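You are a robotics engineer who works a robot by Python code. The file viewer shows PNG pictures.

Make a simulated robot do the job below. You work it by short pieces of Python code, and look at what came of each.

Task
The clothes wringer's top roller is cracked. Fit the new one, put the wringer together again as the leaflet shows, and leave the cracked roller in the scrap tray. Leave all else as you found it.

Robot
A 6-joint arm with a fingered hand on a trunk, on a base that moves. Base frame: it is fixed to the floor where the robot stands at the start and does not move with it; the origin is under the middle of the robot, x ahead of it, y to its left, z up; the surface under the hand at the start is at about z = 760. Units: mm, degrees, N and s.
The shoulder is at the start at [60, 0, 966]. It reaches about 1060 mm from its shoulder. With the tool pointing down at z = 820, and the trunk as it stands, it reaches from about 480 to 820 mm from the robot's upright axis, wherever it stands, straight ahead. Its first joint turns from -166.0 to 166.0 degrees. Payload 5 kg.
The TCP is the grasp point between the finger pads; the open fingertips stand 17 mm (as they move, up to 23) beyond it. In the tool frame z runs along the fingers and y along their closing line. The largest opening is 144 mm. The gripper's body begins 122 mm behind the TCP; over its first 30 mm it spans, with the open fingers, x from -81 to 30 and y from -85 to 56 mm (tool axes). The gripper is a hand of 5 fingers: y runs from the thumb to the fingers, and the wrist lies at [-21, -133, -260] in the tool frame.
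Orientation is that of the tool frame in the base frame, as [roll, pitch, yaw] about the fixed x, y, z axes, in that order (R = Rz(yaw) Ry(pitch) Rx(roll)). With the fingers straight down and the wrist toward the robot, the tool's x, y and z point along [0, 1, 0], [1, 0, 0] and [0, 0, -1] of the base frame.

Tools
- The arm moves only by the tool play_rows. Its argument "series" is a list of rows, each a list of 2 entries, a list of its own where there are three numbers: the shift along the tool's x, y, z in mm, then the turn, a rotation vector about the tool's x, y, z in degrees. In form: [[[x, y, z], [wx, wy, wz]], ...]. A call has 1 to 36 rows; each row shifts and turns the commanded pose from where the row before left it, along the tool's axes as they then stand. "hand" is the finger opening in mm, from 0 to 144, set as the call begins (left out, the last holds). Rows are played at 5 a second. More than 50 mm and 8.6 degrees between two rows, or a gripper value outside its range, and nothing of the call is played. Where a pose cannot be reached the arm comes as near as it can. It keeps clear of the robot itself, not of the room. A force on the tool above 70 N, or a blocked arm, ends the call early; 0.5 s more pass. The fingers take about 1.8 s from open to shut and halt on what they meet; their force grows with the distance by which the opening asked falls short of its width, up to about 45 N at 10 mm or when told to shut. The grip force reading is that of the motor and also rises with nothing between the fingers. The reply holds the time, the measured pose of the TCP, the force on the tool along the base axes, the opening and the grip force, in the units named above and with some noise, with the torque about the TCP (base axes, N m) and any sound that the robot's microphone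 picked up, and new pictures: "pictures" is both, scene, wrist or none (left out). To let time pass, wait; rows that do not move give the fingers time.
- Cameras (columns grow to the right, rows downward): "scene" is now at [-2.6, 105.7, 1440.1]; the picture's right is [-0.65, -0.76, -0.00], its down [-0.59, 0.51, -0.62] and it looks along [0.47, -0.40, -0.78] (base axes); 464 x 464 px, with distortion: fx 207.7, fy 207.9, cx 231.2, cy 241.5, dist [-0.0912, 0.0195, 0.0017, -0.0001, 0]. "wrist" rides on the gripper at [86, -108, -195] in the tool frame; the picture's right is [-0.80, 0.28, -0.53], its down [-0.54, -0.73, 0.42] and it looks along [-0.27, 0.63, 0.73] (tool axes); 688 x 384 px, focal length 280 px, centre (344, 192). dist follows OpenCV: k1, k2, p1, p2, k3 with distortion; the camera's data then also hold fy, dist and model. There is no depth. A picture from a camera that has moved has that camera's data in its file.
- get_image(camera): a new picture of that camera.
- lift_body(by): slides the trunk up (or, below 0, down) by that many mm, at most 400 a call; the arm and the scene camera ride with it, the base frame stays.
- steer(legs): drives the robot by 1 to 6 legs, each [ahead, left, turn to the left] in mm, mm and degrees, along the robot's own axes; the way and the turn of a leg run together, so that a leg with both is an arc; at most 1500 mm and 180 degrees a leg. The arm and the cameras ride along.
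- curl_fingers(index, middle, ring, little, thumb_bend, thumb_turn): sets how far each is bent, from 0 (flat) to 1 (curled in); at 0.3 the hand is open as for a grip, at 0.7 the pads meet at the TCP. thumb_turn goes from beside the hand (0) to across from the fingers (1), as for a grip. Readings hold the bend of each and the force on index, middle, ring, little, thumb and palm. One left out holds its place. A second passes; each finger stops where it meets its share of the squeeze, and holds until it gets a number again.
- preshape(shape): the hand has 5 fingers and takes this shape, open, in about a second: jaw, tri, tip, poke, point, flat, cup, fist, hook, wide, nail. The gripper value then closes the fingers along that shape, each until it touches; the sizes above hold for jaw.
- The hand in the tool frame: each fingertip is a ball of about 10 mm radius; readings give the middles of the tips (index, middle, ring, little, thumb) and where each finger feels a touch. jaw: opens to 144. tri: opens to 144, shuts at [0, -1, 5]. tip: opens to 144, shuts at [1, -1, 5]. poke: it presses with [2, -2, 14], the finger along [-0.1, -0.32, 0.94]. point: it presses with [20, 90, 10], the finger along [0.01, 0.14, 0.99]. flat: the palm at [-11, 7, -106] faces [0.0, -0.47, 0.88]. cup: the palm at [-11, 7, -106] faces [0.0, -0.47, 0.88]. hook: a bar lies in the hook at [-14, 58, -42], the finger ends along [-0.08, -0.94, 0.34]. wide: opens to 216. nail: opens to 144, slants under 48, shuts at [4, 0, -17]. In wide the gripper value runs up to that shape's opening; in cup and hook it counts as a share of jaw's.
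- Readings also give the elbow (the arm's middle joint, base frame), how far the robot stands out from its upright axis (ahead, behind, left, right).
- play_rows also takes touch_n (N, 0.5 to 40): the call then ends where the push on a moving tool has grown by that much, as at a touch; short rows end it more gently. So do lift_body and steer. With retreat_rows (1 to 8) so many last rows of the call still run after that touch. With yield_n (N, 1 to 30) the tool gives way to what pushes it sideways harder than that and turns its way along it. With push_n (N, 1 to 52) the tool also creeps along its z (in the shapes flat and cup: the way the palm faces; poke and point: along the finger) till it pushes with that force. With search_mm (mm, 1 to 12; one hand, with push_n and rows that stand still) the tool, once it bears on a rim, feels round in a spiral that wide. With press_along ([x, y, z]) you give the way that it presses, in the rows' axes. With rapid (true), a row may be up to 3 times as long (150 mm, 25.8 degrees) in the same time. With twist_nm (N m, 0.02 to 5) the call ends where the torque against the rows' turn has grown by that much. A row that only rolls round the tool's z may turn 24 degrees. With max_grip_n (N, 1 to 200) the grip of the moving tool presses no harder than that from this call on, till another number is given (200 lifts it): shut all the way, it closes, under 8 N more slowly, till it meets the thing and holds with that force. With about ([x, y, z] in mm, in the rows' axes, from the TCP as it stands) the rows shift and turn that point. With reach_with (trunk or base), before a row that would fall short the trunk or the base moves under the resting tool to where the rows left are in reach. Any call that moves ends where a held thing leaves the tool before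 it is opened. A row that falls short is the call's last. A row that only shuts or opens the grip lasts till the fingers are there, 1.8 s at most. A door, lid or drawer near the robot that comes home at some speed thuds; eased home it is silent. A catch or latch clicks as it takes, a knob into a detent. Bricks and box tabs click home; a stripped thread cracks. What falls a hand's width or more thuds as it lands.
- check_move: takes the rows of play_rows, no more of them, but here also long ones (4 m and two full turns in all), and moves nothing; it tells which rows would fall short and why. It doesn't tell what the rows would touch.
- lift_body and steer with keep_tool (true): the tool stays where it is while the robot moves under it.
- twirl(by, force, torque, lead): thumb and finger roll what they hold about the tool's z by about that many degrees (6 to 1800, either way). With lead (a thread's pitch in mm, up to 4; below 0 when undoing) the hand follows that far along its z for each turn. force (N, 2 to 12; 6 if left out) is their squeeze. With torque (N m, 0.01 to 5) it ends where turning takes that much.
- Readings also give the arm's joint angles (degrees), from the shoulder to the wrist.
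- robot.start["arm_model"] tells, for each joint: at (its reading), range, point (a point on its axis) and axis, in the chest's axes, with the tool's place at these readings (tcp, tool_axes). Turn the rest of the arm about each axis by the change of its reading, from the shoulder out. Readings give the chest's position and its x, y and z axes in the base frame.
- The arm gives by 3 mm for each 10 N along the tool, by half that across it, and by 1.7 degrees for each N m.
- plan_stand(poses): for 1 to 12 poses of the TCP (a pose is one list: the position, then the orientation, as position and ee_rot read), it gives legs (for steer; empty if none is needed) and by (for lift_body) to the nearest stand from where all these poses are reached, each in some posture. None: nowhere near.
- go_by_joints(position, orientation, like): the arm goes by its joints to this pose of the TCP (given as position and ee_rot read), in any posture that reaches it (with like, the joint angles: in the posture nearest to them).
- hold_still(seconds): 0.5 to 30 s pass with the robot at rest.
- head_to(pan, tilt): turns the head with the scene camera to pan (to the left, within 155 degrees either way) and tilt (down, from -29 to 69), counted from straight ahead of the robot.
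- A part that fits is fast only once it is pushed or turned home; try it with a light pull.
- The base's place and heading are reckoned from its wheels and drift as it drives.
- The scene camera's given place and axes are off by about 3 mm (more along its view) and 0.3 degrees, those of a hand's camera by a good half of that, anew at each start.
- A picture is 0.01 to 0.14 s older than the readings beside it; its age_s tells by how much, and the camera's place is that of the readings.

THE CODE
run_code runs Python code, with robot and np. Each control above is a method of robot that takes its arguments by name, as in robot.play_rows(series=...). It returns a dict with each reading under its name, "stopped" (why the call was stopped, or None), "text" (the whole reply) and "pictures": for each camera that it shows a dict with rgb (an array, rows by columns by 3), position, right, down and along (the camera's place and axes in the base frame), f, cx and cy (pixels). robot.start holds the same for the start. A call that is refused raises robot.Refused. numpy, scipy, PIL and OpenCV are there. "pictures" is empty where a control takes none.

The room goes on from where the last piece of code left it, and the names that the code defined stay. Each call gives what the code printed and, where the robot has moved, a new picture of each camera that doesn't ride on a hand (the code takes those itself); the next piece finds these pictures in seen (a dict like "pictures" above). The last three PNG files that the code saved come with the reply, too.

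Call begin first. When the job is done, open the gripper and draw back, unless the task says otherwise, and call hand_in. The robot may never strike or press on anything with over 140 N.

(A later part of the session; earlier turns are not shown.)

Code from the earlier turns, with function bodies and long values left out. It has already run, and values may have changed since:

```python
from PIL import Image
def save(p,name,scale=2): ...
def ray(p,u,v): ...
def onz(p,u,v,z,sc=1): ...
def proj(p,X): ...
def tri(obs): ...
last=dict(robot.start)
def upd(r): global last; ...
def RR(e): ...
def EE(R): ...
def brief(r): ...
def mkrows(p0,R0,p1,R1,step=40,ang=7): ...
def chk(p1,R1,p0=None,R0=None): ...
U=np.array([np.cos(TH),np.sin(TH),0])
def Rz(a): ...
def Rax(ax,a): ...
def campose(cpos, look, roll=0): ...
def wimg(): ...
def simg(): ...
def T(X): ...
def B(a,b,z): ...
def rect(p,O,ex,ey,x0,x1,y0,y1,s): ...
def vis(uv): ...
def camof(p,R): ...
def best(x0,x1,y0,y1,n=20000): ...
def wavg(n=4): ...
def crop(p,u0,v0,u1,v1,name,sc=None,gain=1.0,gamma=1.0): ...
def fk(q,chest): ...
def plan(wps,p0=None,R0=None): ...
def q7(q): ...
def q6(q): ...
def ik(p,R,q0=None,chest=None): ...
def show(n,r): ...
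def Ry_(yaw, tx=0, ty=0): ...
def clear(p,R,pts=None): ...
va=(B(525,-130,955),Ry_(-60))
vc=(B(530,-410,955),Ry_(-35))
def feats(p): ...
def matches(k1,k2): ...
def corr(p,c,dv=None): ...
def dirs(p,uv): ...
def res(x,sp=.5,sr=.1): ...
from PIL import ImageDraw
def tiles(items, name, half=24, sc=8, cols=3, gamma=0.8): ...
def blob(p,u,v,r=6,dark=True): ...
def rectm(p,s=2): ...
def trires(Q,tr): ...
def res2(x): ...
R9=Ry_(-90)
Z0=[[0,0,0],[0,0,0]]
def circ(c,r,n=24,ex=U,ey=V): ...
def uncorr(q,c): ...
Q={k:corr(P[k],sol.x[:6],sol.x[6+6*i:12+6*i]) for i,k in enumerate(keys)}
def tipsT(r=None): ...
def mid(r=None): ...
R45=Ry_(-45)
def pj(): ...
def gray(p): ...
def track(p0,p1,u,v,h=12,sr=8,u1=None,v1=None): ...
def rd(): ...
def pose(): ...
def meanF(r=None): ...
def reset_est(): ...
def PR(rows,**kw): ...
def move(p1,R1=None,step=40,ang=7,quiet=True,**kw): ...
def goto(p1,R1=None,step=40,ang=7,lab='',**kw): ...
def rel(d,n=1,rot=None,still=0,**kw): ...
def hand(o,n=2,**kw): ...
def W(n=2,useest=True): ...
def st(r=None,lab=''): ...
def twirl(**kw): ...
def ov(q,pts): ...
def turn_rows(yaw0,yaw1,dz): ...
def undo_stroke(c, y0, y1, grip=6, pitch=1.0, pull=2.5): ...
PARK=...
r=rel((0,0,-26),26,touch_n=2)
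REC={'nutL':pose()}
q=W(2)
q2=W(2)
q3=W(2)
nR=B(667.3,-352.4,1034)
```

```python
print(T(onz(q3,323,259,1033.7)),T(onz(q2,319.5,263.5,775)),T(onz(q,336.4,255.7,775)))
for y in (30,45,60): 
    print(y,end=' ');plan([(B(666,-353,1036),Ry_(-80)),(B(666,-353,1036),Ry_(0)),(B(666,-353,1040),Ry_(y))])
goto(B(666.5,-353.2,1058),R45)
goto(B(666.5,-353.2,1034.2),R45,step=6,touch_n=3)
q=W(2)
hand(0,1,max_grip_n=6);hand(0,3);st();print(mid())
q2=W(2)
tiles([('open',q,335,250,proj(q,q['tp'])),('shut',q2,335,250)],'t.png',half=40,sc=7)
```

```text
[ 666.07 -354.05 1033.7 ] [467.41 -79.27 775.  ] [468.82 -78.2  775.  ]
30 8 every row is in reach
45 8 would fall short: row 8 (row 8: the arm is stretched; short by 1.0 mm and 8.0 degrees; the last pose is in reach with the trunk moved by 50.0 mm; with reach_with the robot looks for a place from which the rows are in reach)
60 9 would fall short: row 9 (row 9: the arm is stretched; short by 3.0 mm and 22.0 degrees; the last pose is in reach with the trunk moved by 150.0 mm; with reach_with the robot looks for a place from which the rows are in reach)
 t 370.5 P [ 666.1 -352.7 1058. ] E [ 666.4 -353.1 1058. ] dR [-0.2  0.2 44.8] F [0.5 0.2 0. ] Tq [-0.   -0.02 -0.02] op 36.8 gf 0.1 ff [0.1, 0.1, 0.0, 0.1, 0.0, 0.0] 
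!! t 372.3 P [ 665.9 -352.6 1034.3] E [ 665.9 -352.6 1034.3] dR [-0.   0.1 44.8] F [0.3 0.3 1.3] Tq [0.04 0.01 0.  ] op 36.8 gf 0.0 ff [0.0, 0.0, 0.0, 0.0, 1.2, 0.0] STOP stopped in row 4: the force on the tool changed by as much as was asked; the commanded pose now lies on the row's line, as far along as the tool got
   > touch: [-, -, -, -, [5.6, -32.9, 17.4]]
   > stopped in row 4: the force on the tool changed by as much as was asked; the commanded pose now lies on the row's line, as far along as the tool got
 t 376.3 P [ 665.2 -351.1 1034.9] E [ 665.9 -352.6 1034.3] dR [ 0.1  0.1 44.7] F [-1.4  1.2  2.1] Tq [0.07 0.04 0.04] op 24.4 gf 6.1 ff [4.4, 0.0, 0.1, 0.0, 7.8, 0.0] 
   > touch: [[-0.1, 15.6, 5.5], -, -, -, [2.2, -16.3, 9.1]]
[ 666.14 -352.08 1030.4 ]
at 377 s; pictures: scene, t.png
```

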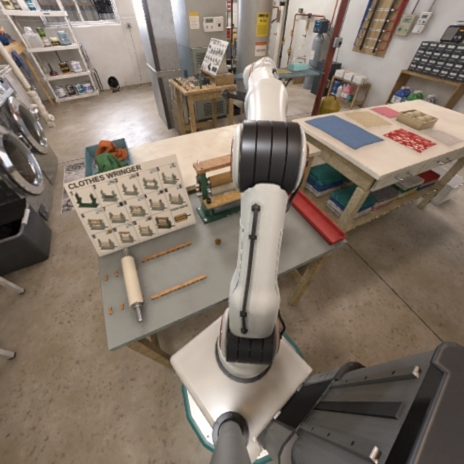

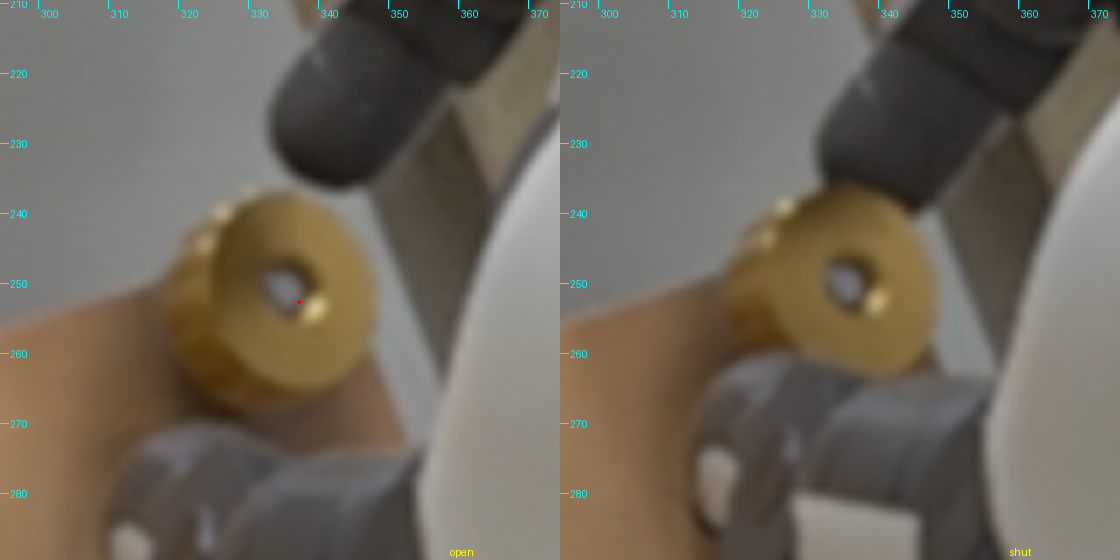

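```python
hand(36,1);rel((0,0,2),1)
cR=np.array([666.8,-353.5,1035.6])
goto(B(*cR),Ry_(-90))
its=[]
for i in range(4):
    f=undo_stroke(cR,-90,25,grip=9 if i<2 else 6)
    its.append((str(i),W(1),335,250))
    if f is not False: break
    cR[2]+=115/360
tiles(its,'t.png',half=30,sc=6,cols=4)
```

```text
t 382.1 P [ 666.5 -353.2 1036.7] E [ 666.7 -353.4 1035.9] dR [-0.1  0.  -0.1] F [0.3 0.6 0.3] Tq [ 0.01 -0.01 -0.02] op 36.6 gf 0.1 ff [0.0, 0.1, 0.1, 0.0, 0.0, 0.0] 
z 1035.6 op 23.9 23.5 mid [ 666.2 -352.1 1032.1] F0 [-0.4 -2.7 -0.1] F1 [0.8 0.3 0. ] pull [ 2.2  0.4 -3.2] tz 0.01 [7.0, 0.1, 0.0, 0.1, 4.3, 0.0] None
z 1035.9 op 22.2 20.9 mid [ 667.2 -351.  1029.1] F0 [-1.4 -1.6  0. ] F1 [1.3 0.6 0.6] pull [ 2.3  0.3 -3.1] tz 0.02 [7.5, 0.1, 0.0, 0.1, 5.4, 0.0] None
z 1036.2 op 23.3 19.5 mid [ 668.6 -353.3 1029.4] F0 [ 0.4 -0.5 -0.1] F1 [-0.1  0.9  0.6] pull [ 0.8  0.4 -1.1] tz -0.01 [3.3, 0.0, 0.0, 0.0, 2.2, 0.0] None
at 413 s; pictures: scene, t.png
```

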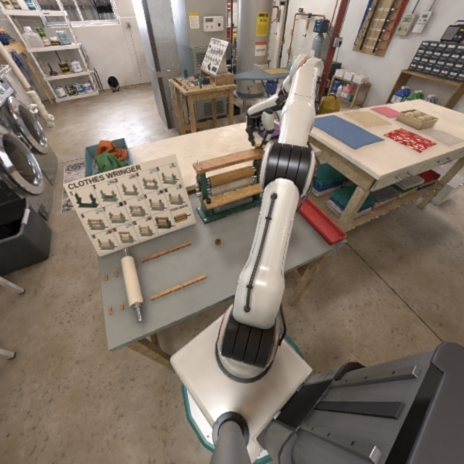

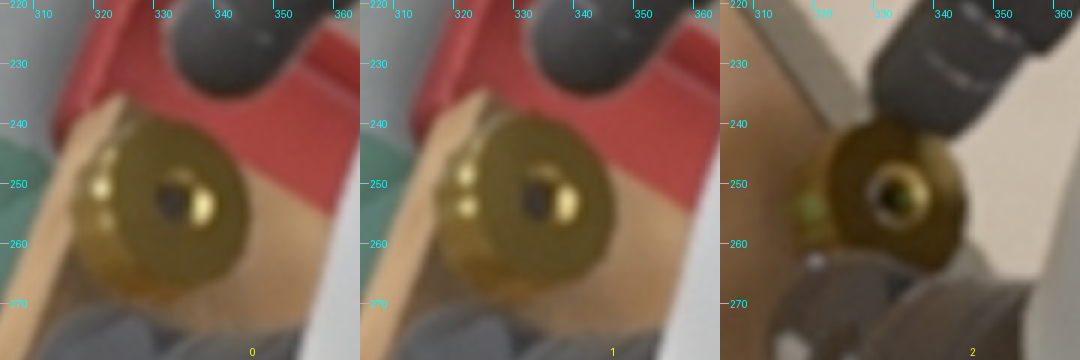

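```python
def undo_stroke(c,y0,y1,grip=6,pitch=1.0,pull=2.5,test=True):
    move(B(*c),Ry_(y0))
    hand(0,1,max_grip_n=grip);r=hand(0,2);F0=meanF();op=r['opening'];tc=r.get('touch');m=mid()
    dz=pitch*(y1-y0)/360
    r=PR(turn_rows(y0,y1,dz)+[Z0]*3);F1=meanF();t1=r['wrist_torque'][2];op1=r['opening']
    if r['stopped']: st();return None
    F2=np.zeros(3)
    if test: r=rel((0,0,pull),2,still=4);F2=meanF()
    print('op',op,op1,'tc',tc[0],tc[4],'F0',T(F0).round(1),'F1',T(F1).round(1),'pull',T(F2).round(1),'tz',t1,r['finger forces'],r['stopped'])
    if test:
        if F2[2]>-1.3: return True
        rel((0,0,-pull),1)
    hand(36,1)
    PR(turn_rows(y1,y0,0))
    return False
rel((0,0,-2),1);hand(36,1);PR(turn_rows(25,-90,0))
cR=np.array([667.2,-353.0,1035.4])
goto(B(*cR),Ry_(-90))
its=[];nsR=3
for i in range(6):
    f=undo_stroke(cR,-90,25,grip=7,test=nsR>=5);nsR+=1
    its.append((str(nsR),W(1),335,250))
    if f is not False: break
tiles(its,'t.png',half=30,sc=6,cols=4)
```

```text
t 418.3 P [ 667.1 -353.  1035.7] E [ 667.2 -353.  1035.3] dR [0.3 0.  0.1] F [0.1 0.3 2.3] Tq [0.01 0.   0.06] op 33.9 gf 0.0 ff [0.1, 0.0, 0.0, 0.0, 1.7, 0.1] 
   > touch: [-, -, -, -, [5.7, -34.2, 18.2]]
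op 17.9 18.1 tc [0.3, 12.9, 5.8] [0.8, -15.0, 5.8] F0 [-0.  -1.4  1.8] F1 [-1.6  2.1  2. ] pull [0. 0. 0.] tz 0.0 [7.8, 0.1, 0.0, 0.0, 8.2, 0.0] None
op 25.5 22.2 tc [-0.4, 11.7, 5.2] [2.4, -12.5, 3.8] F0 [0.3 0.1 0.2] F1 [0.7 1.2 0.3] pull [0. 0. 0.] tz -0.03 [3.1, 0.0, 0.0, 0.0, 1.4, 0.0] None
op 23.3 19.4 tc [-0.1, 12.3, 5.2] [-0.5, -13.4, 3.5] F0 [-0.4 -0.9 -0.1] F1 [-0.9  2.7  0.5] pull [-0.6  2.  -2.5] tz -0.02 [6.3, 0.0, 0.0, 0.0, 5.4, 0.1] None
op 22.7 22.6 tc [1.8, 12.5, 4.8] [0.0, -15.1, 6.4] F0 [-0.8 -0.3 -0. ] F1 [-0.2  1.8  0.6] pull [-0.9  1.9 -3.9] tz -0.02 [5.1, 0.1, 0.0, 0.1, 5.5, 0.0] None
op 21.5 22.0 tc [0.1, 11.7, 6.3] [1.3, -11.9, 4.3] F0 [-0.2 -1.1 -0. ] F1 [-2.6  2.2  1.1] pull [-2.5  2.7 -3. ] tz -0.03 [4.9, 0.1, 0.0, 0.0, 6.0, 0.0] None
op 18.4 18.3 tc [-0.5, 12.9, 6.1] [-0.8, -12.8, 4.1] F0 [ 0.1 -2.4  0.7] F1 [-1.5  3.   0.2] pull [-0.1  4.1 -3.3] tz 0.01 [7.3, 0.0, 0.0, 0.0, 6.1, 0.0] None
at 481 s; pictures: scene, t.png
```

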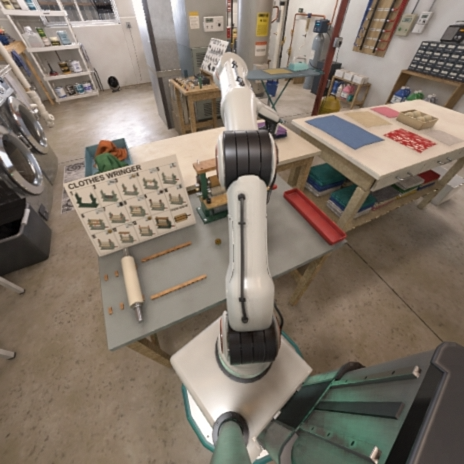

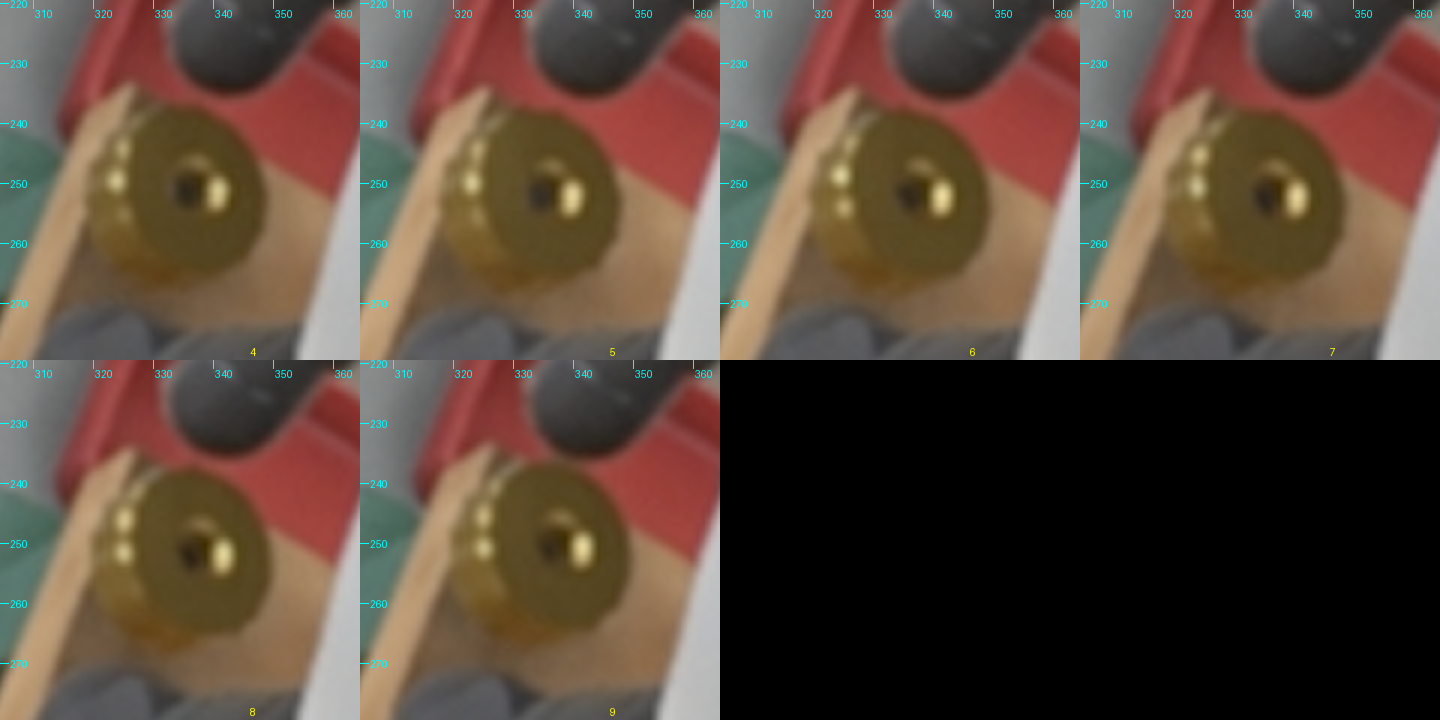

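```python
its=[];cR[2]=1035.8
for i in range(8):
    f=undo_stroke(cR,-90,25,grip=7);nsR+=1;cR[2]+=.2
    its.append((str(nsR),W(1),335,250))
    if f is not False: break
st()
tiles(its,'t.png',half=30,sc=6,cols=4)
```

```text
op 19.8 19.7 tc [2.0, 11.4, 6.4] [-1.4, -11.9, 3.7] F0 [-0.7 -2.8  0.1] F1 [-0.4  0.8  1.4] pull [-1.4  1.7 -3.4] tz -0.02 [5.6, 0.0, 0.0, 0.0, 6.4, 0.0] None
op 19.2 19.9 tc [-1.6, 13.3, 6.0] [1.2, -13.2, 4.4] F0 [ 0.3 -1.2 -0.3] F1 [0.6 0.  0.4] pull [ 1.4  0.2 -3.8] tz 0.01 [6.4, 0.0, 0.0, 0.0, 4.7, 0.0] None
op 22.7 23.2 tc [2.3, 11.6, 4.8] [-1.1, -12.8, 3.8] F0 [-0.2 -0.6  0. ] F1 [1.5 0.6 0.1] pull [ 2.2 -0.4 -2.9] tz 0.0 [6.3, 0.1, 0.1, 0.0, 4.4, 0.0] None
op 20.8 22.2 tc [-1.3, 12.3, 5.9] [0.3, -13.5, 3.9] F0 [-0.6 -0.5  0.1] F1 [-2.9  2.1  0.3] pull [-2.8  1.9 -1.9] tz -0.06 [5.2, 0.0, 0.1, 0.1, 6.6, 0.0] None
op 20.6 20.0 tc [1.8, 13.1, 5.8] [-1.1, -12.9, 3.7] F0 [-0.5 -0.4  0.1] F1 [-0.  -0.   0.5] pull [ 0.3 -0.4 -0.6] tz 0.01 [5.8, 0.1, 0.1, 0.1, 5.6, 0.1] None
 t 531.6 P [ 666.  -353.1 1040.1] E [ 665.6 -353.1 1040.3] dR [  0.2   0.1 115.2] F [ 0.8 -0.2 -0.5] Tq [-0.01 -0.02 -0.03] op 19.9 gf 7.0 ff [5.8, 0.0, 0.0, 0.0, 5.8, 0.0] 
   > touch: [[1.3, 12.5, 6.1], -, -, -, [-1.3, -11.6, 3.9]]
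at 532 s; pictures: scene, t.png
```

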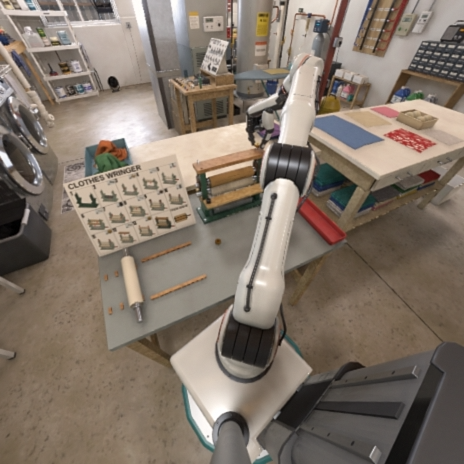

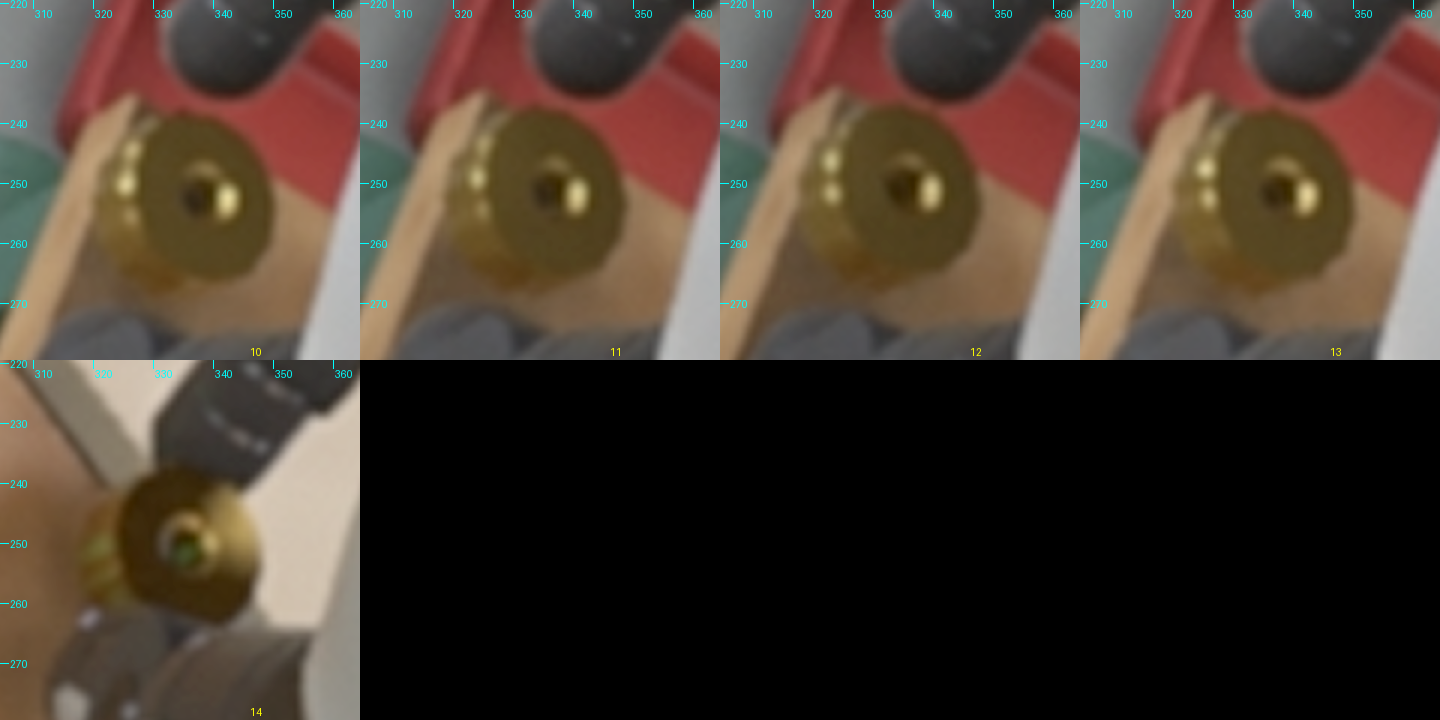

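```python
its=[]
for i in range(4):
    rel((0,0,3),2,still=3);st()
    its.append((str(i+1),W(1),335,250))
    if meanF()[2]<-2: break
tiles(its,'t.png',half=30,sc=6,cols=4)
```

```text
t 532.7 P [ 665.2 -352.8 1042.4] E [ 665.5 -353.  1043. ] dR [  0.2   0.1 115.2] F [ 0.2 -0.3 -0.6] Tq [-0.02  0.03 -0.02] op 19.9 gf 7.1 ff [5.7, 0.0, 0.1, 0.1, 5.7, 0.0] 
   > touch: [[2.3, 13.4, 5.5], -, -, -, [-1.4, -12.4, 4.4]]
 t 534.1 P [ 665.1 -352.8 1046.6] E [ 665.4 -352.9 1046.2] dR [  0.2   0.1 115.2] F [ 0.  -0.4 -0.6] Tq [0.02 0.01 0.02] op 21.4 gf 7.0 ff [6.6, 0.1, 0.0, 0.0, 6.6, 0.1] 
   > touch: [[1.8, 12.6, 4.9], -, -, -, [-2.4, -12.4, 4.1]]
 t 535.6 P [ 666.  -352.9 1048.7] E [ 665.5 -352.9 1049.1] dR [  0.3   0.1 115.3] F [-0.1  0.2 -0.8] Tq [ 0.01  0.03 -0.04] op 21.0 gf 7.3 ff [5.9, 0.0, 0.0, 0.0, 5.9, 0.0] 
   > touch: [[1.5, 13.1, 6.1], -, -, -, [-2.0, -11.9, 3.2]]
 t 536.9 P [ 664.8 -352.8 1051.9] E [ 665.4 -352.9 1052.1] dR [  0.3   0.1 115.2] F [-0.2 -0.  -0.5] Tq [ 0.01 -0.01  0.02] op 21.0 gf 7.0 ff [5.8, 0.0, 0.0, 0.0, 5.9, 0.0] 
   > touch: [[1.6, 12.5, 6.3], -, -, -, [-1.8, -12.4, 4.1]]
at 537 s; pictures: scene, t.png
```

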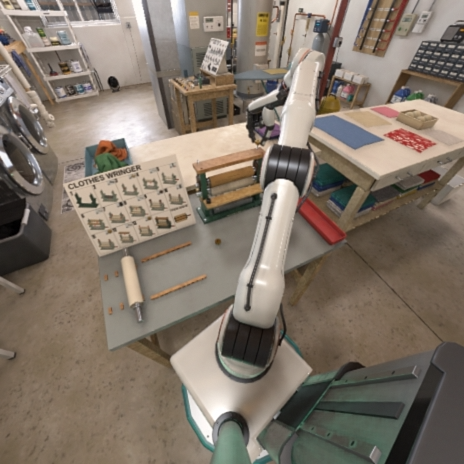

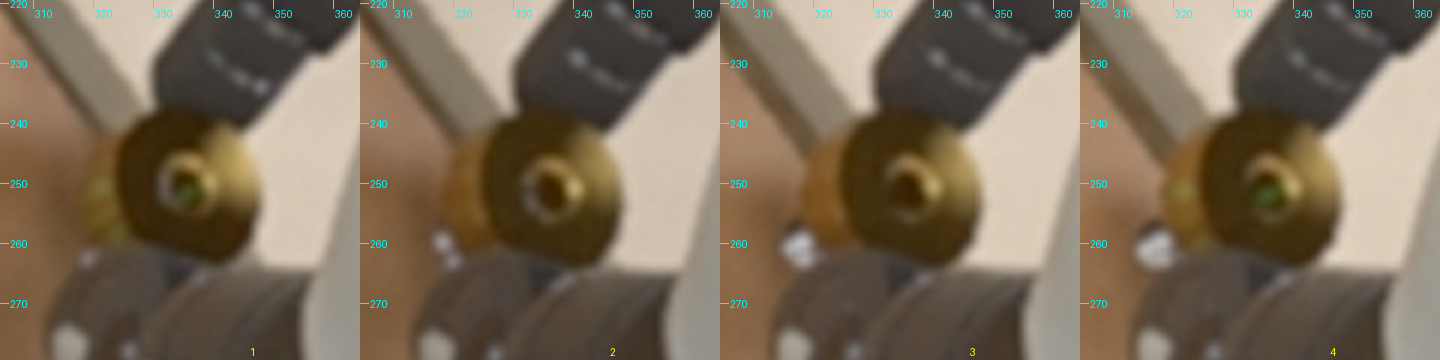

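```python
move(B(660,-352,1072),Ry_(0));move(B(640,-352,1080),R9,ang=8)
move(B(470,-360,1080),R9);goto(B(470,-360,795),R9)
r=rel((0,0,-20),20,touch_n=2);st(r)
REC['nutR']=pose()
hand(36,1);q=W(2);Q['pnR0']=q
rel((0,0,30),3);q2=W(2);Q['pnR']=q2
move(B(470,-360,955),R9);goto(*vc);Q['c2']=W(2)
move(B(510,-260,960),Ry_(-50));goto(*va);Q['a3']=W(2)
tiles([('rel',q,335,250),('up',q2,320,260),('c2',Q['c2'],280,70),('a3',Q['a3'],235,75)],'t.png',half=48,sc=5,cols=2)
```

```text
t 546.7 P [ 470.5 -360.2  795.6] E [ 470.1 -360.1  795.2] dR [ 0.2  0.2 -0.2] F [-0.7  0.6  0.1] Tq [ 0.01 -0.02  0.  ] op 21.0 gf 6.8 ff [5.6, 0.1, 0.0, 0.0, 5.5, 0.1] 
   > touch: [[1.9, 13.0, 5.6], -, -, -, [-0.8, -11.8, 4.4]]
 t 551.2 P [ 469.1 -359.5  778.9] E [ 469.1 -359.5  778.9] dR [ 0.2  0.2 -0.2] F [-0.3  0.2 -1. ] Tq [-0.02  0.01 -0.01] op 20.9 gf 7.3 ff [6.4, 0.1, 0.0, 0.0, 5.9, 0.0] STOP stopped in row 20: the force on the tool changed by as much as was asked; the commanded pose now lies on the row's line, as far along as the tool got
   > touch: [[2.0, 12.7, 5.9], -, -, -, [-1.1, -12.6, 3.9]]
   > stopped in row 20: the force on the tool changed by as much as was asked; the commanded pose now lies on the row's line, as far along as the tool got
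 t 559.3 P [ 530.2 -410.2  955. ] E [ 530.1 -410.1  955. ] dR [ 0.1 -0.4 55.3] F [-0.1  0.3 -0.2] Tq [ 0.   -0.01  0.03] op 36.6 gf 0.0 ff [0.0, 0.1, 0.0, 0.1, 0.0, 0.1] 
 t 562.8 P [ 525.7 -130.   955.6] E [ 525.2 -130.   955.2] dR [ 0.1 -0.2 29.9] F [-0.2  0.5  0.1] Tq [ 0.01  0.01 -0.03] op 36.8 gf 0.0 ff [0.1, 0.1, 0.0, 0.1, 0.0, 0.1]
at 563 s; pictures: scene, t.png
```

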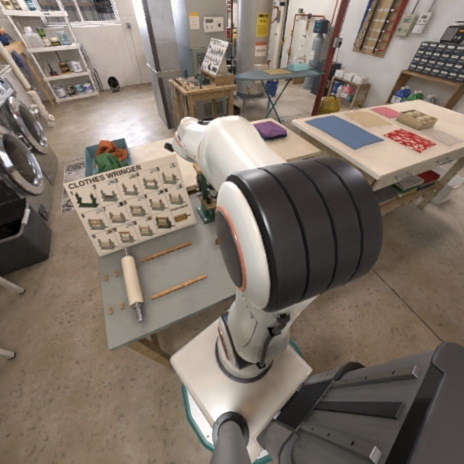

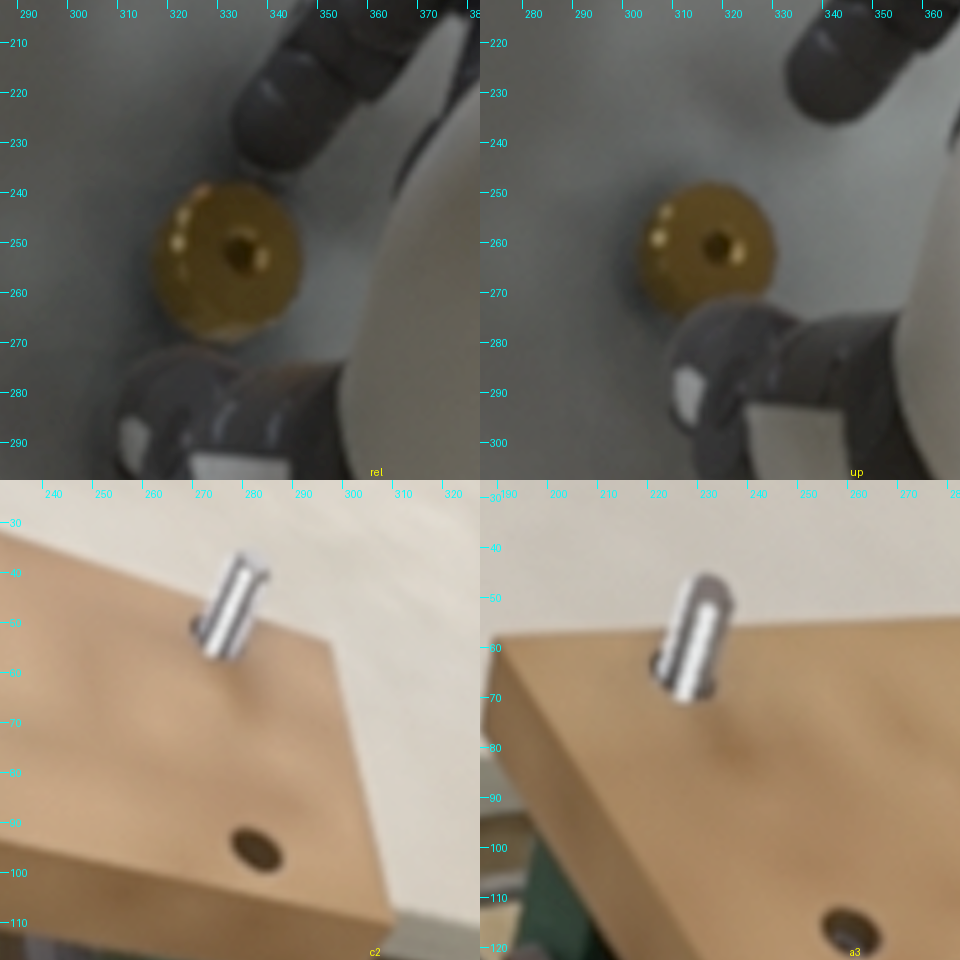

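```python
wp=[(B(480,0,930),Ry_(-80)),(B(420,100,860),R9)]
wp2=[(B(410,260,880),R9)]
if plan(wp+wp2):
    move(*wp[0]);goto(*wp[1]);Q['s1']=W(2);goto(*wp2[0]);Q['s2']=W(2)
    save(Q['s1'],'a.png');save(Q['s2'],'b.png')
```

```text
4 every row is in reach
 t 567.8 P [421.   99.  859.9] E [420.3  99.8 860. ] dR [ 0.1 -0.2 -0.1] F [-0.5 -0.1  0.1] Tq [-0.01  0.02 -0.01] op 36.8 gf 0.0 ff [0.0, 0.1, 0.0, 0.0, 0.1, 0.0] 
 t 571.1 P [408.7 259.8 880.4] E [409.7 260.  880.1] dR [ 0.   0.3 -0.1] F [-0.2 -0.7  1.1] Tq [0.   0.03 0.01] op 36.8 gf 0.0 ff [0.0, 0.0, 0.1, 0.0, 0.1, 0.0]
at 572 s; pictures: scene, a.png, b.png
```

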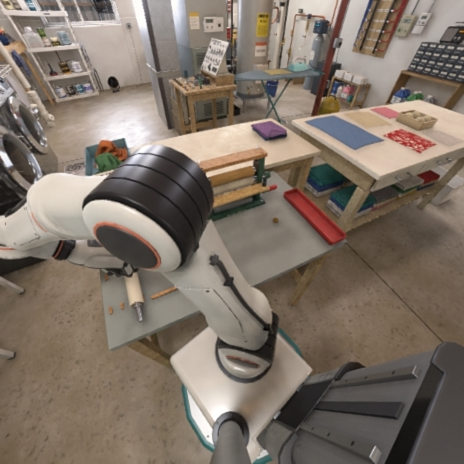

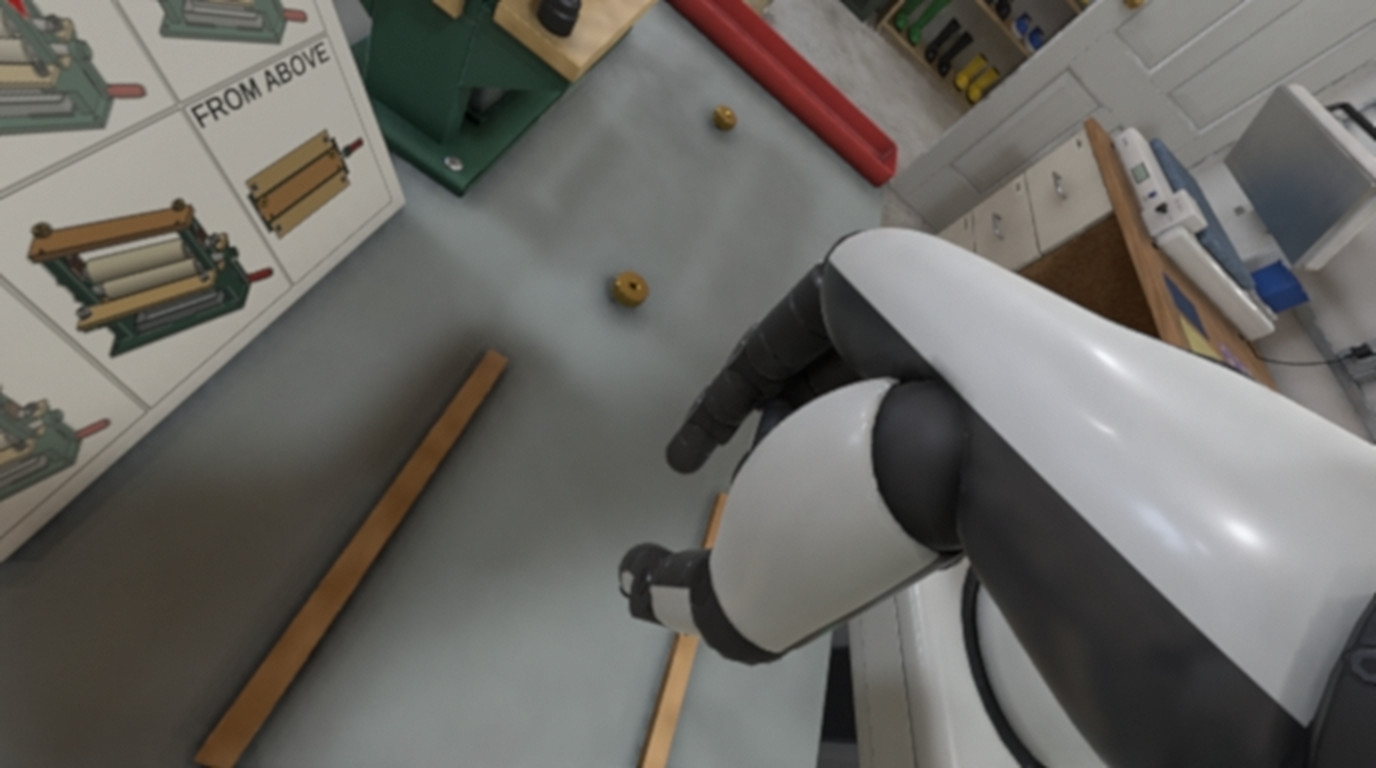

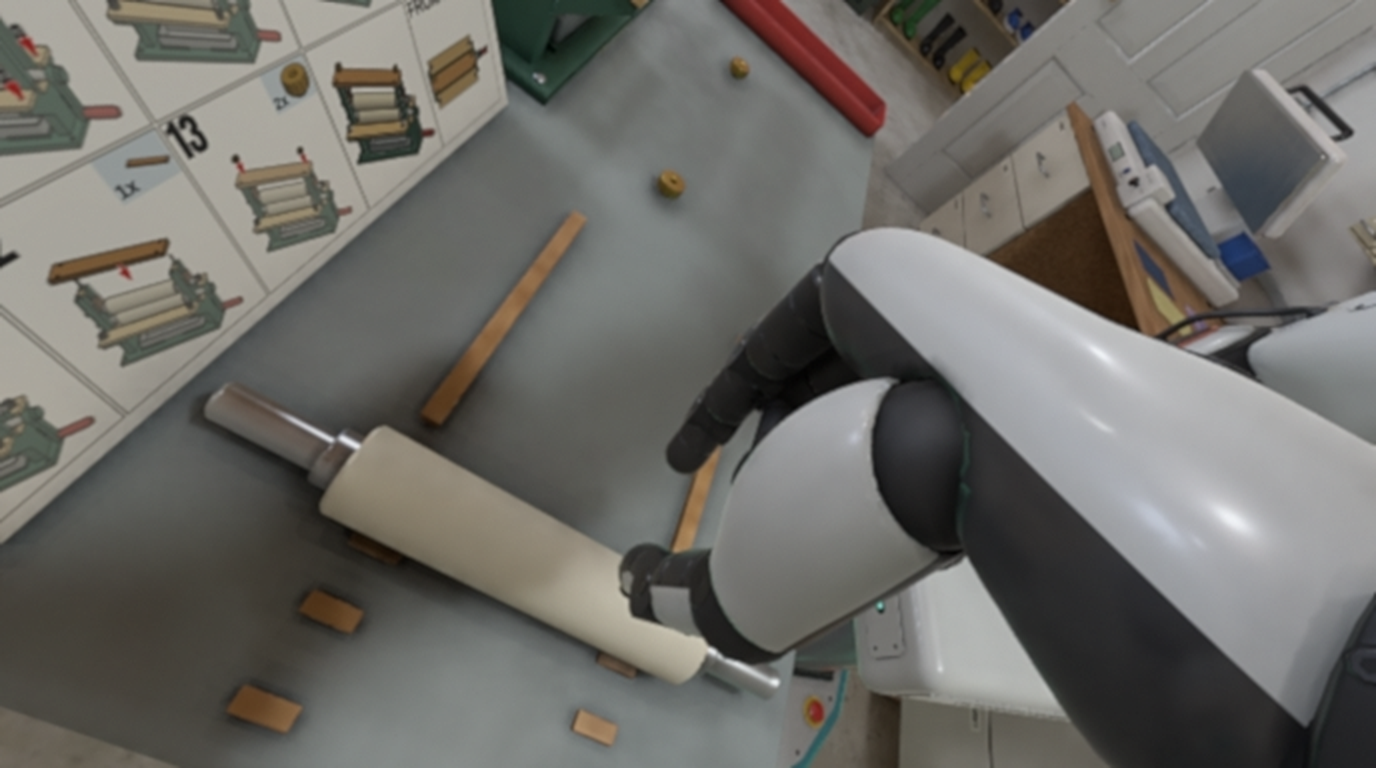

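```python
tiles([('s1',Q['s1'],108,366),('s2',Q['s2'],217,205),('s1',Q['s1'],247,181),('s2',Q['s2'],288,110),('s2',Q['s2'],112,202),('s2',Q['s2'],372,335),('w2',Q['w2'],140,163),('s2',Q['s2'],175,232)],'t.png',half=22,sc=8,cols=4)
show('stickA',tri([(Q['s1'],499,354,2),(Q['s2'],578,214,2),(Q['w1'],459,402,2),(Q['w2'],451,605,2)]))
show('stickB',tri([(Q['s1'],208,762,2),(Q['s2'],431,419,2),(Q['w1'],277,232,2),(Q['w2'],245,422,2)]))
for n,(k,u,v,z) in dict(st2a=('w1',267,552,764),st2b=('w1',17,335,764)).items(): print(n,T(onz(Q[k],u,v,z,2)))
```

```text
stickA [516.78  26.39 769.1 ] [3.2, 1.5, 1.0, 1.2]
stickB [515.08 230.73 766.22] [1.5, 0.4, 0.8, 1.2]
st2a [347.69  26.21 764.  ]
st2b [346.01 230.47 764.  ]
at 572 s; pictures: t.png
```

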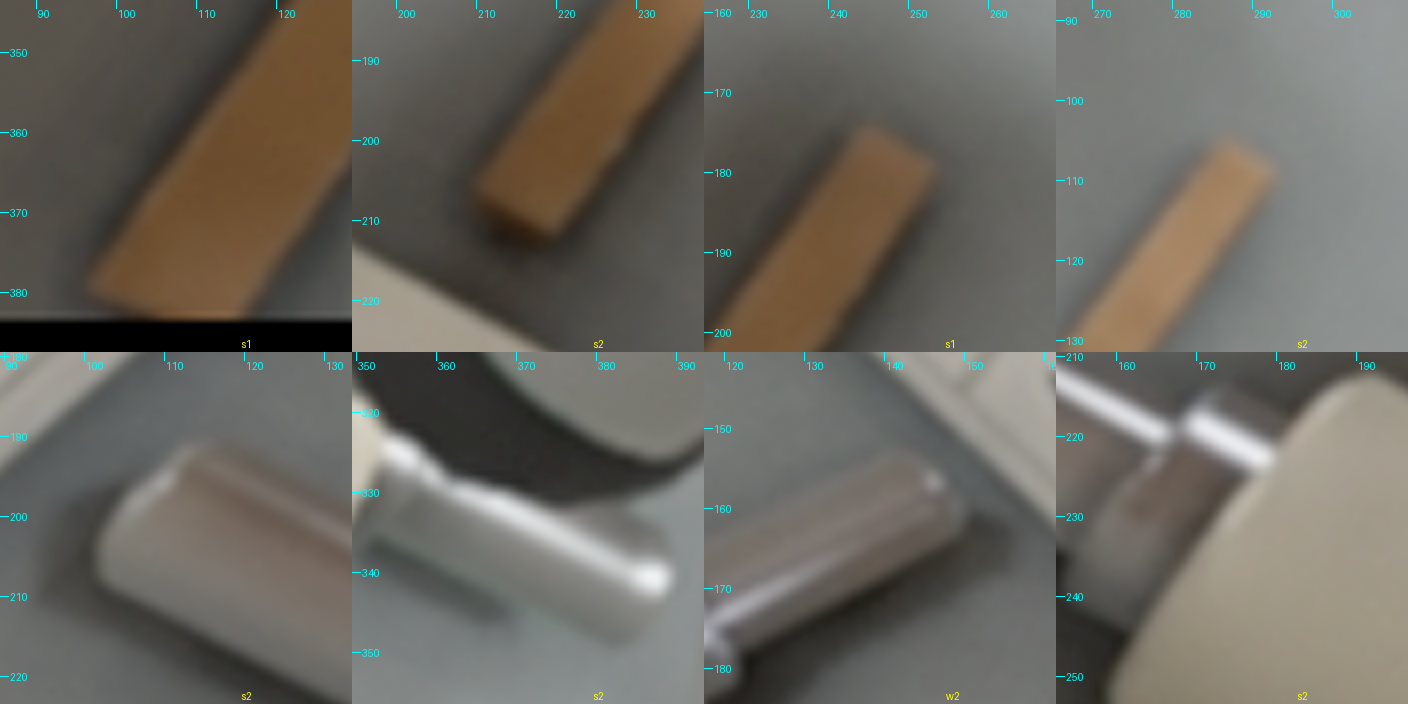

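```python
move(B(450,100,1000),R9)
for sh in('jaw','tri'):
    upd(robot.preshape(shape=sh));hand(56,1);print(sh,last['fingertips'])
hand(84,1);print(last['fingertips'])
R0_=Ry_(0)
wp=[(B(520,-100,1090),Ry_(-60)),(B(646.5,-222.7,1075),R0_)]
if plan(wp):
    move(*wp[0]);goto(*wp[1]);goto(B(646.5,-222.7,1045),R0_,step=10)
q=W(2);Q['bar0']=q
def drawov(p,pts,name,sc=2,gamma=.85,box=None):
    im=Image.fromarray((255*(p['rgb']/255.)**gamma).astype(np.uint8))
    if box is None: box=(0,0,im.width,im.height)
    im=im.crop(box);im=im.resize((im.width*sc,im.height*sc),Image.BICUBIC);d=ImageDraw.Draw(im)
    if len(pts):
      for u,v in proj(p,np.array(pts)):
        x=(u-box[0]+.5)*sc;y=(v-box[1]+.5)*sc;d.ellipse([x-1.5,y-1.5,x+1.5,y+1.5],fill='red')
    for t in range(-(-box[0]//20)*20,box[2],20):
        x=(t-box[0]+.5)*sc;d.line([x,0,x,8],fill='cyan');d.text((x+2,8),str(t),fill='cyan')
    for t in range(-(-box[1]//20)*20,box[3],20):
        y=(t-box[1]+.5)*sc;d.line([0,y,8,y],fill='cyan');d.text((10,y-5),str(t),fill='cyan')
    im.save(name)
barpts=[B(a,b,1016.8) for a in(618.5,674.5) for b in np.linspace(-78,-367,30)]
drawov(q,barpts,'w.png')
```

```text
jaw [[9.3, 37.9, 6.2], [-15.5, 37.9, 4.8], [-38.1, 39.2, -0.3], [-60.5, 41.8, -17.4], [-0.3, -38.7, 4.0]]
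tri [[12.0, 37.4, 5.3], [-11.6, 37.1, 5.2], [-35.7, -10.1, -78.6], [-52.6, -12.1, -87.6], [1.3, -39.1, 4.4]]
[[11.4, 51.7, 6.2], [-12.8, 53.0, 4.6], [-34.9, -9.9, -79.1], [-52.6, -12.1, -87.6], [-0.3, -52.8, 3.4]]
5 every row is in reach
 t 587.0 P [ 646.7 -222.8 1075.3] E [ 646.6 -222.7 1075.1] dR [-0.  -0.  89.7] F [0.6 0.6 0.2] Tq [0.01 0.02 0.02] op 82.6 gf 0.1 ff [0.0, 0.1, 0.1, 0.0, 0.0, 0.1] 
 t 588.2 P [ 645.7 -222.2 1044.8] E [ 646.3 -222.6 1045. ] dR [ 0.1  0.1 89.7] F [1.2 0.5 0.2] Tq [ 0.03  0.02 -0.03] op 82.6 gf 0.0 ff [0.0, 0.0, 0.0, 0.1, 0.1, 0.0]
at 589 s; pictures: scene, w.png
```

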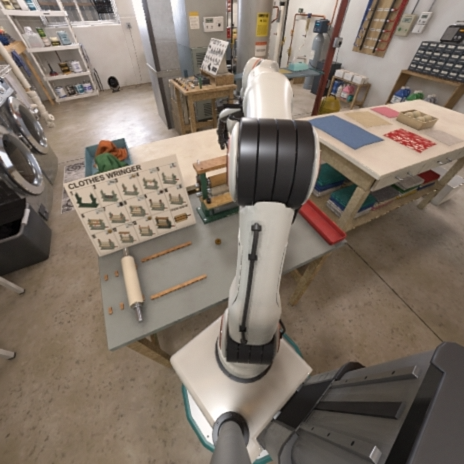

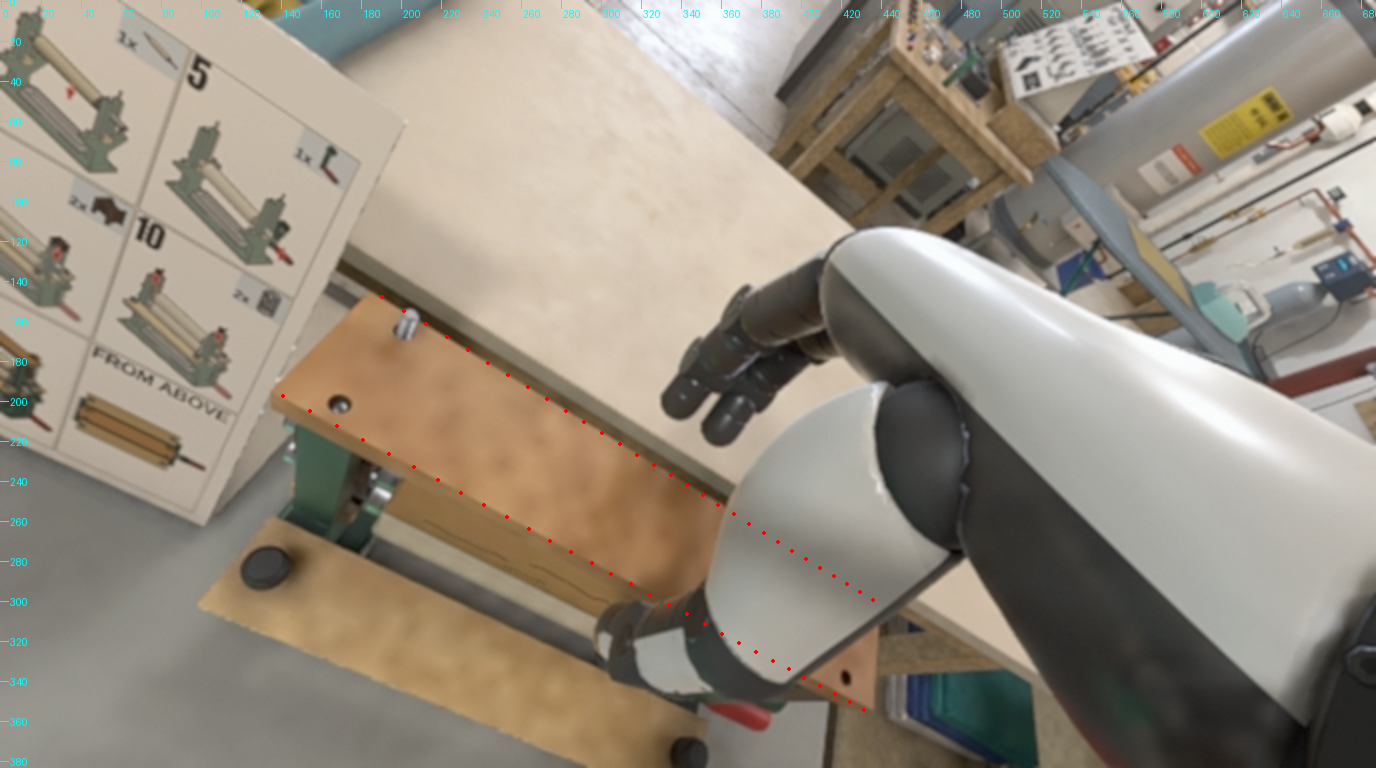

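```python
goto(B(646.3,-222.7,1014.5),R0_,step=6,touch_n=4)
hand(0,1,max_grip_n=22);hand(0,5);st();print(last['fingertips'])
Q['bar1']=W(2);REC['bar']=pose()
for i in range(4):
    r=rel((0,0,2),2,still=3,touch_n=10);st()
    if r['stopped']: break
Q['bar2']=W(2)
drawov(Q['bar2'],[],'w.png')
```

```text
t 590.5 P [ 646.  -221.2 1014.4] E [ 646.2 -222.4 1014.5] dR [ 0.1  0.1 89.7] F [ 0.2 -0.1 -0.2] Tq [ 0.03  0.02 -0.01] op 82.6 gf 0.0 ff [0.0, 0.0, 0.1, 0.0, 0.0, 0.0] 
 t 593.8 P [ 646.2 -221.1 1014.4] E [ 646.2 -222.4 1014.5] dR [ 0.1  0.1 89.7] F [1.8 0.5 0.1] Tq [ 0.02  0.01 -0.03] op 49.9 gf 21.7 ff [11.0, 9.9, 0.1, 0.0, 19.5, 0.0] 
   > touch: [[12.1, 26.9, 5.7], [-12.7, 26.8, 5.1], -, -, [-0.2, -29.1, 4.1]]
[[11.7, 33.6, 5.8], [-12.7, 35.3, 5.0], [-35.6, -6.6, -93.1], [-53.4, -7.7, -100.7], [0.1, -38.2, 4.4]]
 t 595.6 P [ 646.6 -221.1 1017.1] E [ 646.3 -222.2 1016.6] dR [-0.  -0.  89.6] F [ 1.   0.5 -1.7] Tq [-0.    0.01 -0.01] op 49.3 gf 21.8 ff [10.8, 9.8, 0.0, 0.0, 19.8, 0.1] 
   > touch: [[11.8, 27.4, 5.9], [-13.4, 27.0, 5.4], -, -, [-0.4, -29.1, 3.8]]
 t 596.8 P [ 646.9 -221.6 1018.6] E [ 646.4 -222.1 1018.6] dR [-0.  -0.  89.7] F [ 0.1 -0.2 -1.4] Tq [ 0.01 -0.02 -0.01] op 49.6 gf 21.8 ff [10.6, 9.6, 0.1, 0.0, 20.3, 0.1] 
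   > touch: [[12.3, 27.2, 6.3], [-13.1, 27.5, 4.6], -, -, [-0.4, -28.7, 3.4]]
 t 598.0 P [ 646.5 -221.3 1020.6] E [ 646.4 -222.  1020.6] dR [-0.  -0.  89.7] F [ 0.1  0.1 -1.7] Tq [ 0.03 -0.01 -0.03] op 49.6 gf 22.0 ff [10.6, 9.6, 0.0, 0.0, 20.3, 0.0] 
   > touch: [[11.1, 27.2, 5.9], [-13.3, 26.5, 4.9], -, -, [0.6, -29.5, 4.7]]
 t 599.2 P [ 646.5 -221.9 1023. ] E [ 646.4 -222.  1022.6] dR [-0.  -0.  89.7] F [ 0.1  0.2 -1.7] Tq [ 0.03  0.02 -0.01] op 49.2 gf 22.1 ff [10.7, 9.4, 0.0, 0.0, 20.0, 0.1] 
   > touch: [[12.0, 27.8, 6.5], [-13.0, 26.7, 5.2], -, -, [0.7, -29.3, 4.4]]
at 600 s; pictures: scene, w.png
```

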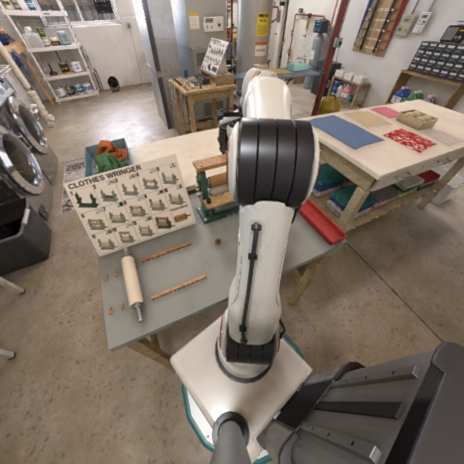

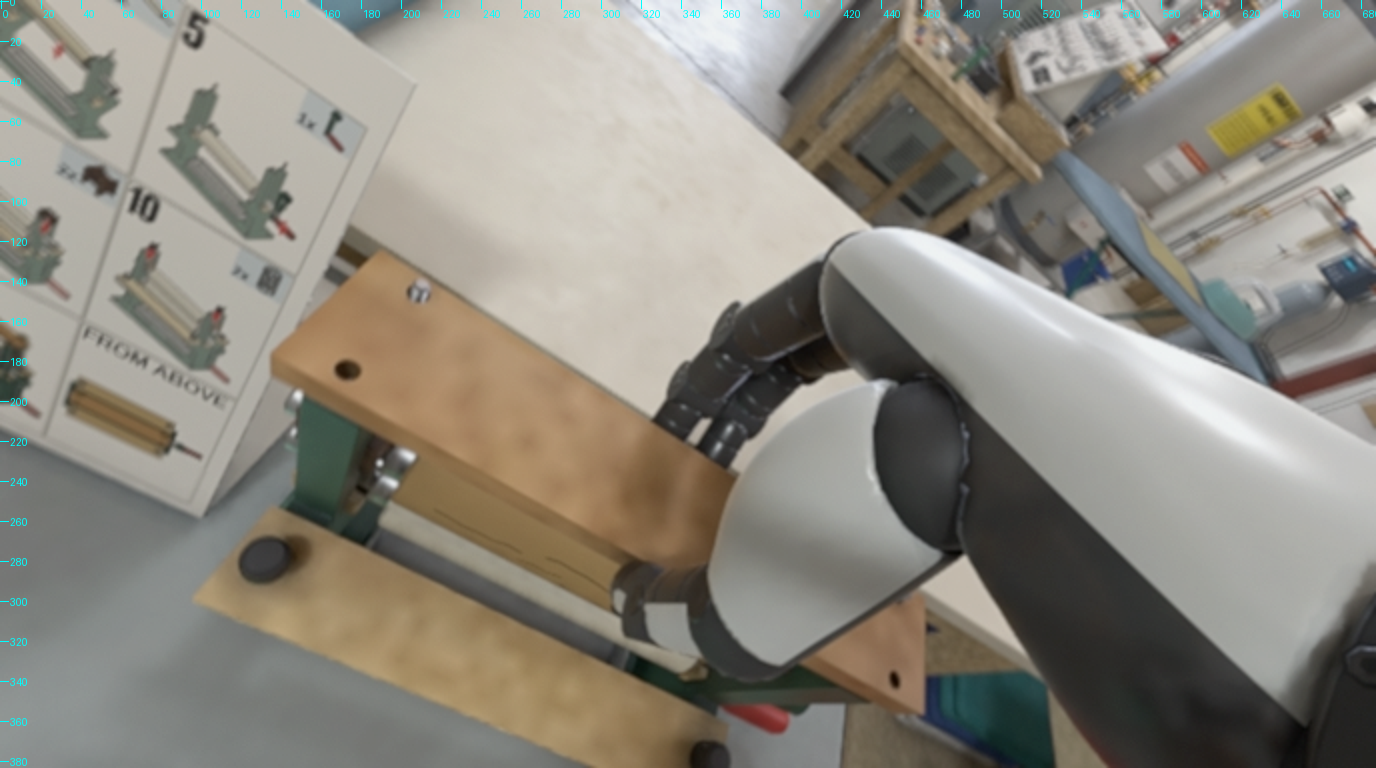

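```python
BARREF=[Q['bar1'],Q['bar2']]
for i in range(4):
    r=rel((0,0,8),4,still=2,touch_n=6);st();BARREF.append(W(2))
    if r['stopped']: break
drawov(BARREF[-1],[],'w.png')
tiles([(str(i),q,195,175) for i,q in enumerate(BARREF)],'t.png',half=55,sc=4)
```

```text
t 601.5 P [ 645.9 -222.3 1030.7] E [ 646.3 -222.  1030.7] dR [-0.  -0.  90.1] F [ 0.8 -0.2 -2. ] Tq [ 0.02  0.01 -0.01] op 48.7 gf 21.9 ff [10.9, 9.1, 0.0, 0.0, 19.9, 0.0] 
   > touch: [[12.9, 27.0, 5.9], [-11.4, 27.5, 5.8], -, -, [1.2, -28.6, 4.0]]
 t 603.5 P [ 646.2 -220.6 1037.3] E [ 646.3 -221.8 1038.6] dR [-0.  -0.  90.1] F [ 0.3 -0.5 -2. ] Tq [-0.    0.05 -0.09] op 48.4 gf 21.7 ff [10.6, 9.6, 0.0, 0.0, 19.7, 0.0] 
   > touch: [[13.7, 26.9, 6.2], [-11.8, 27.0, 5.7], -, -, [0.4, -28.4, 4.4]]
 t 605.6 P [ 646.  -222.1 1046.4] E [ 646.3 -221.8 1046.6] dR [-0.  -0.  90.2] F [ 0.2  0.  -1.8] Tq [-0.01 -0.    0.  ] op 48.1 gf 21.9 ff [10.2, 10.0, 0.0, 0.1, 20.3, 0.0] 
   > touch: [[12.9, 26.8, 6.6], [-12.3, 27.0, 6.4], -, -, [-0.3, -29.1, 4.2]]
 t 607.6 P [ 645.6 -221.3 1054.9] E [ 646.2 -221.8 1054.7] dR [-0.  -0.  90.2] F [-0.1 -0.2 -2. ] Tq [ 0.02  0.01 -0.04] op 48.1 gf 22.0 ff [10.5, 9.5, 0.0, 0.0, 20.1, 0.0] 
   > touch: [[13.3, 27.3, 6.1], [-11.6, 27.5, 6.0], -, -, [0.7, -29.1, 3.3]]
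at 608 s; pictures: scene, w.png, t.png
```

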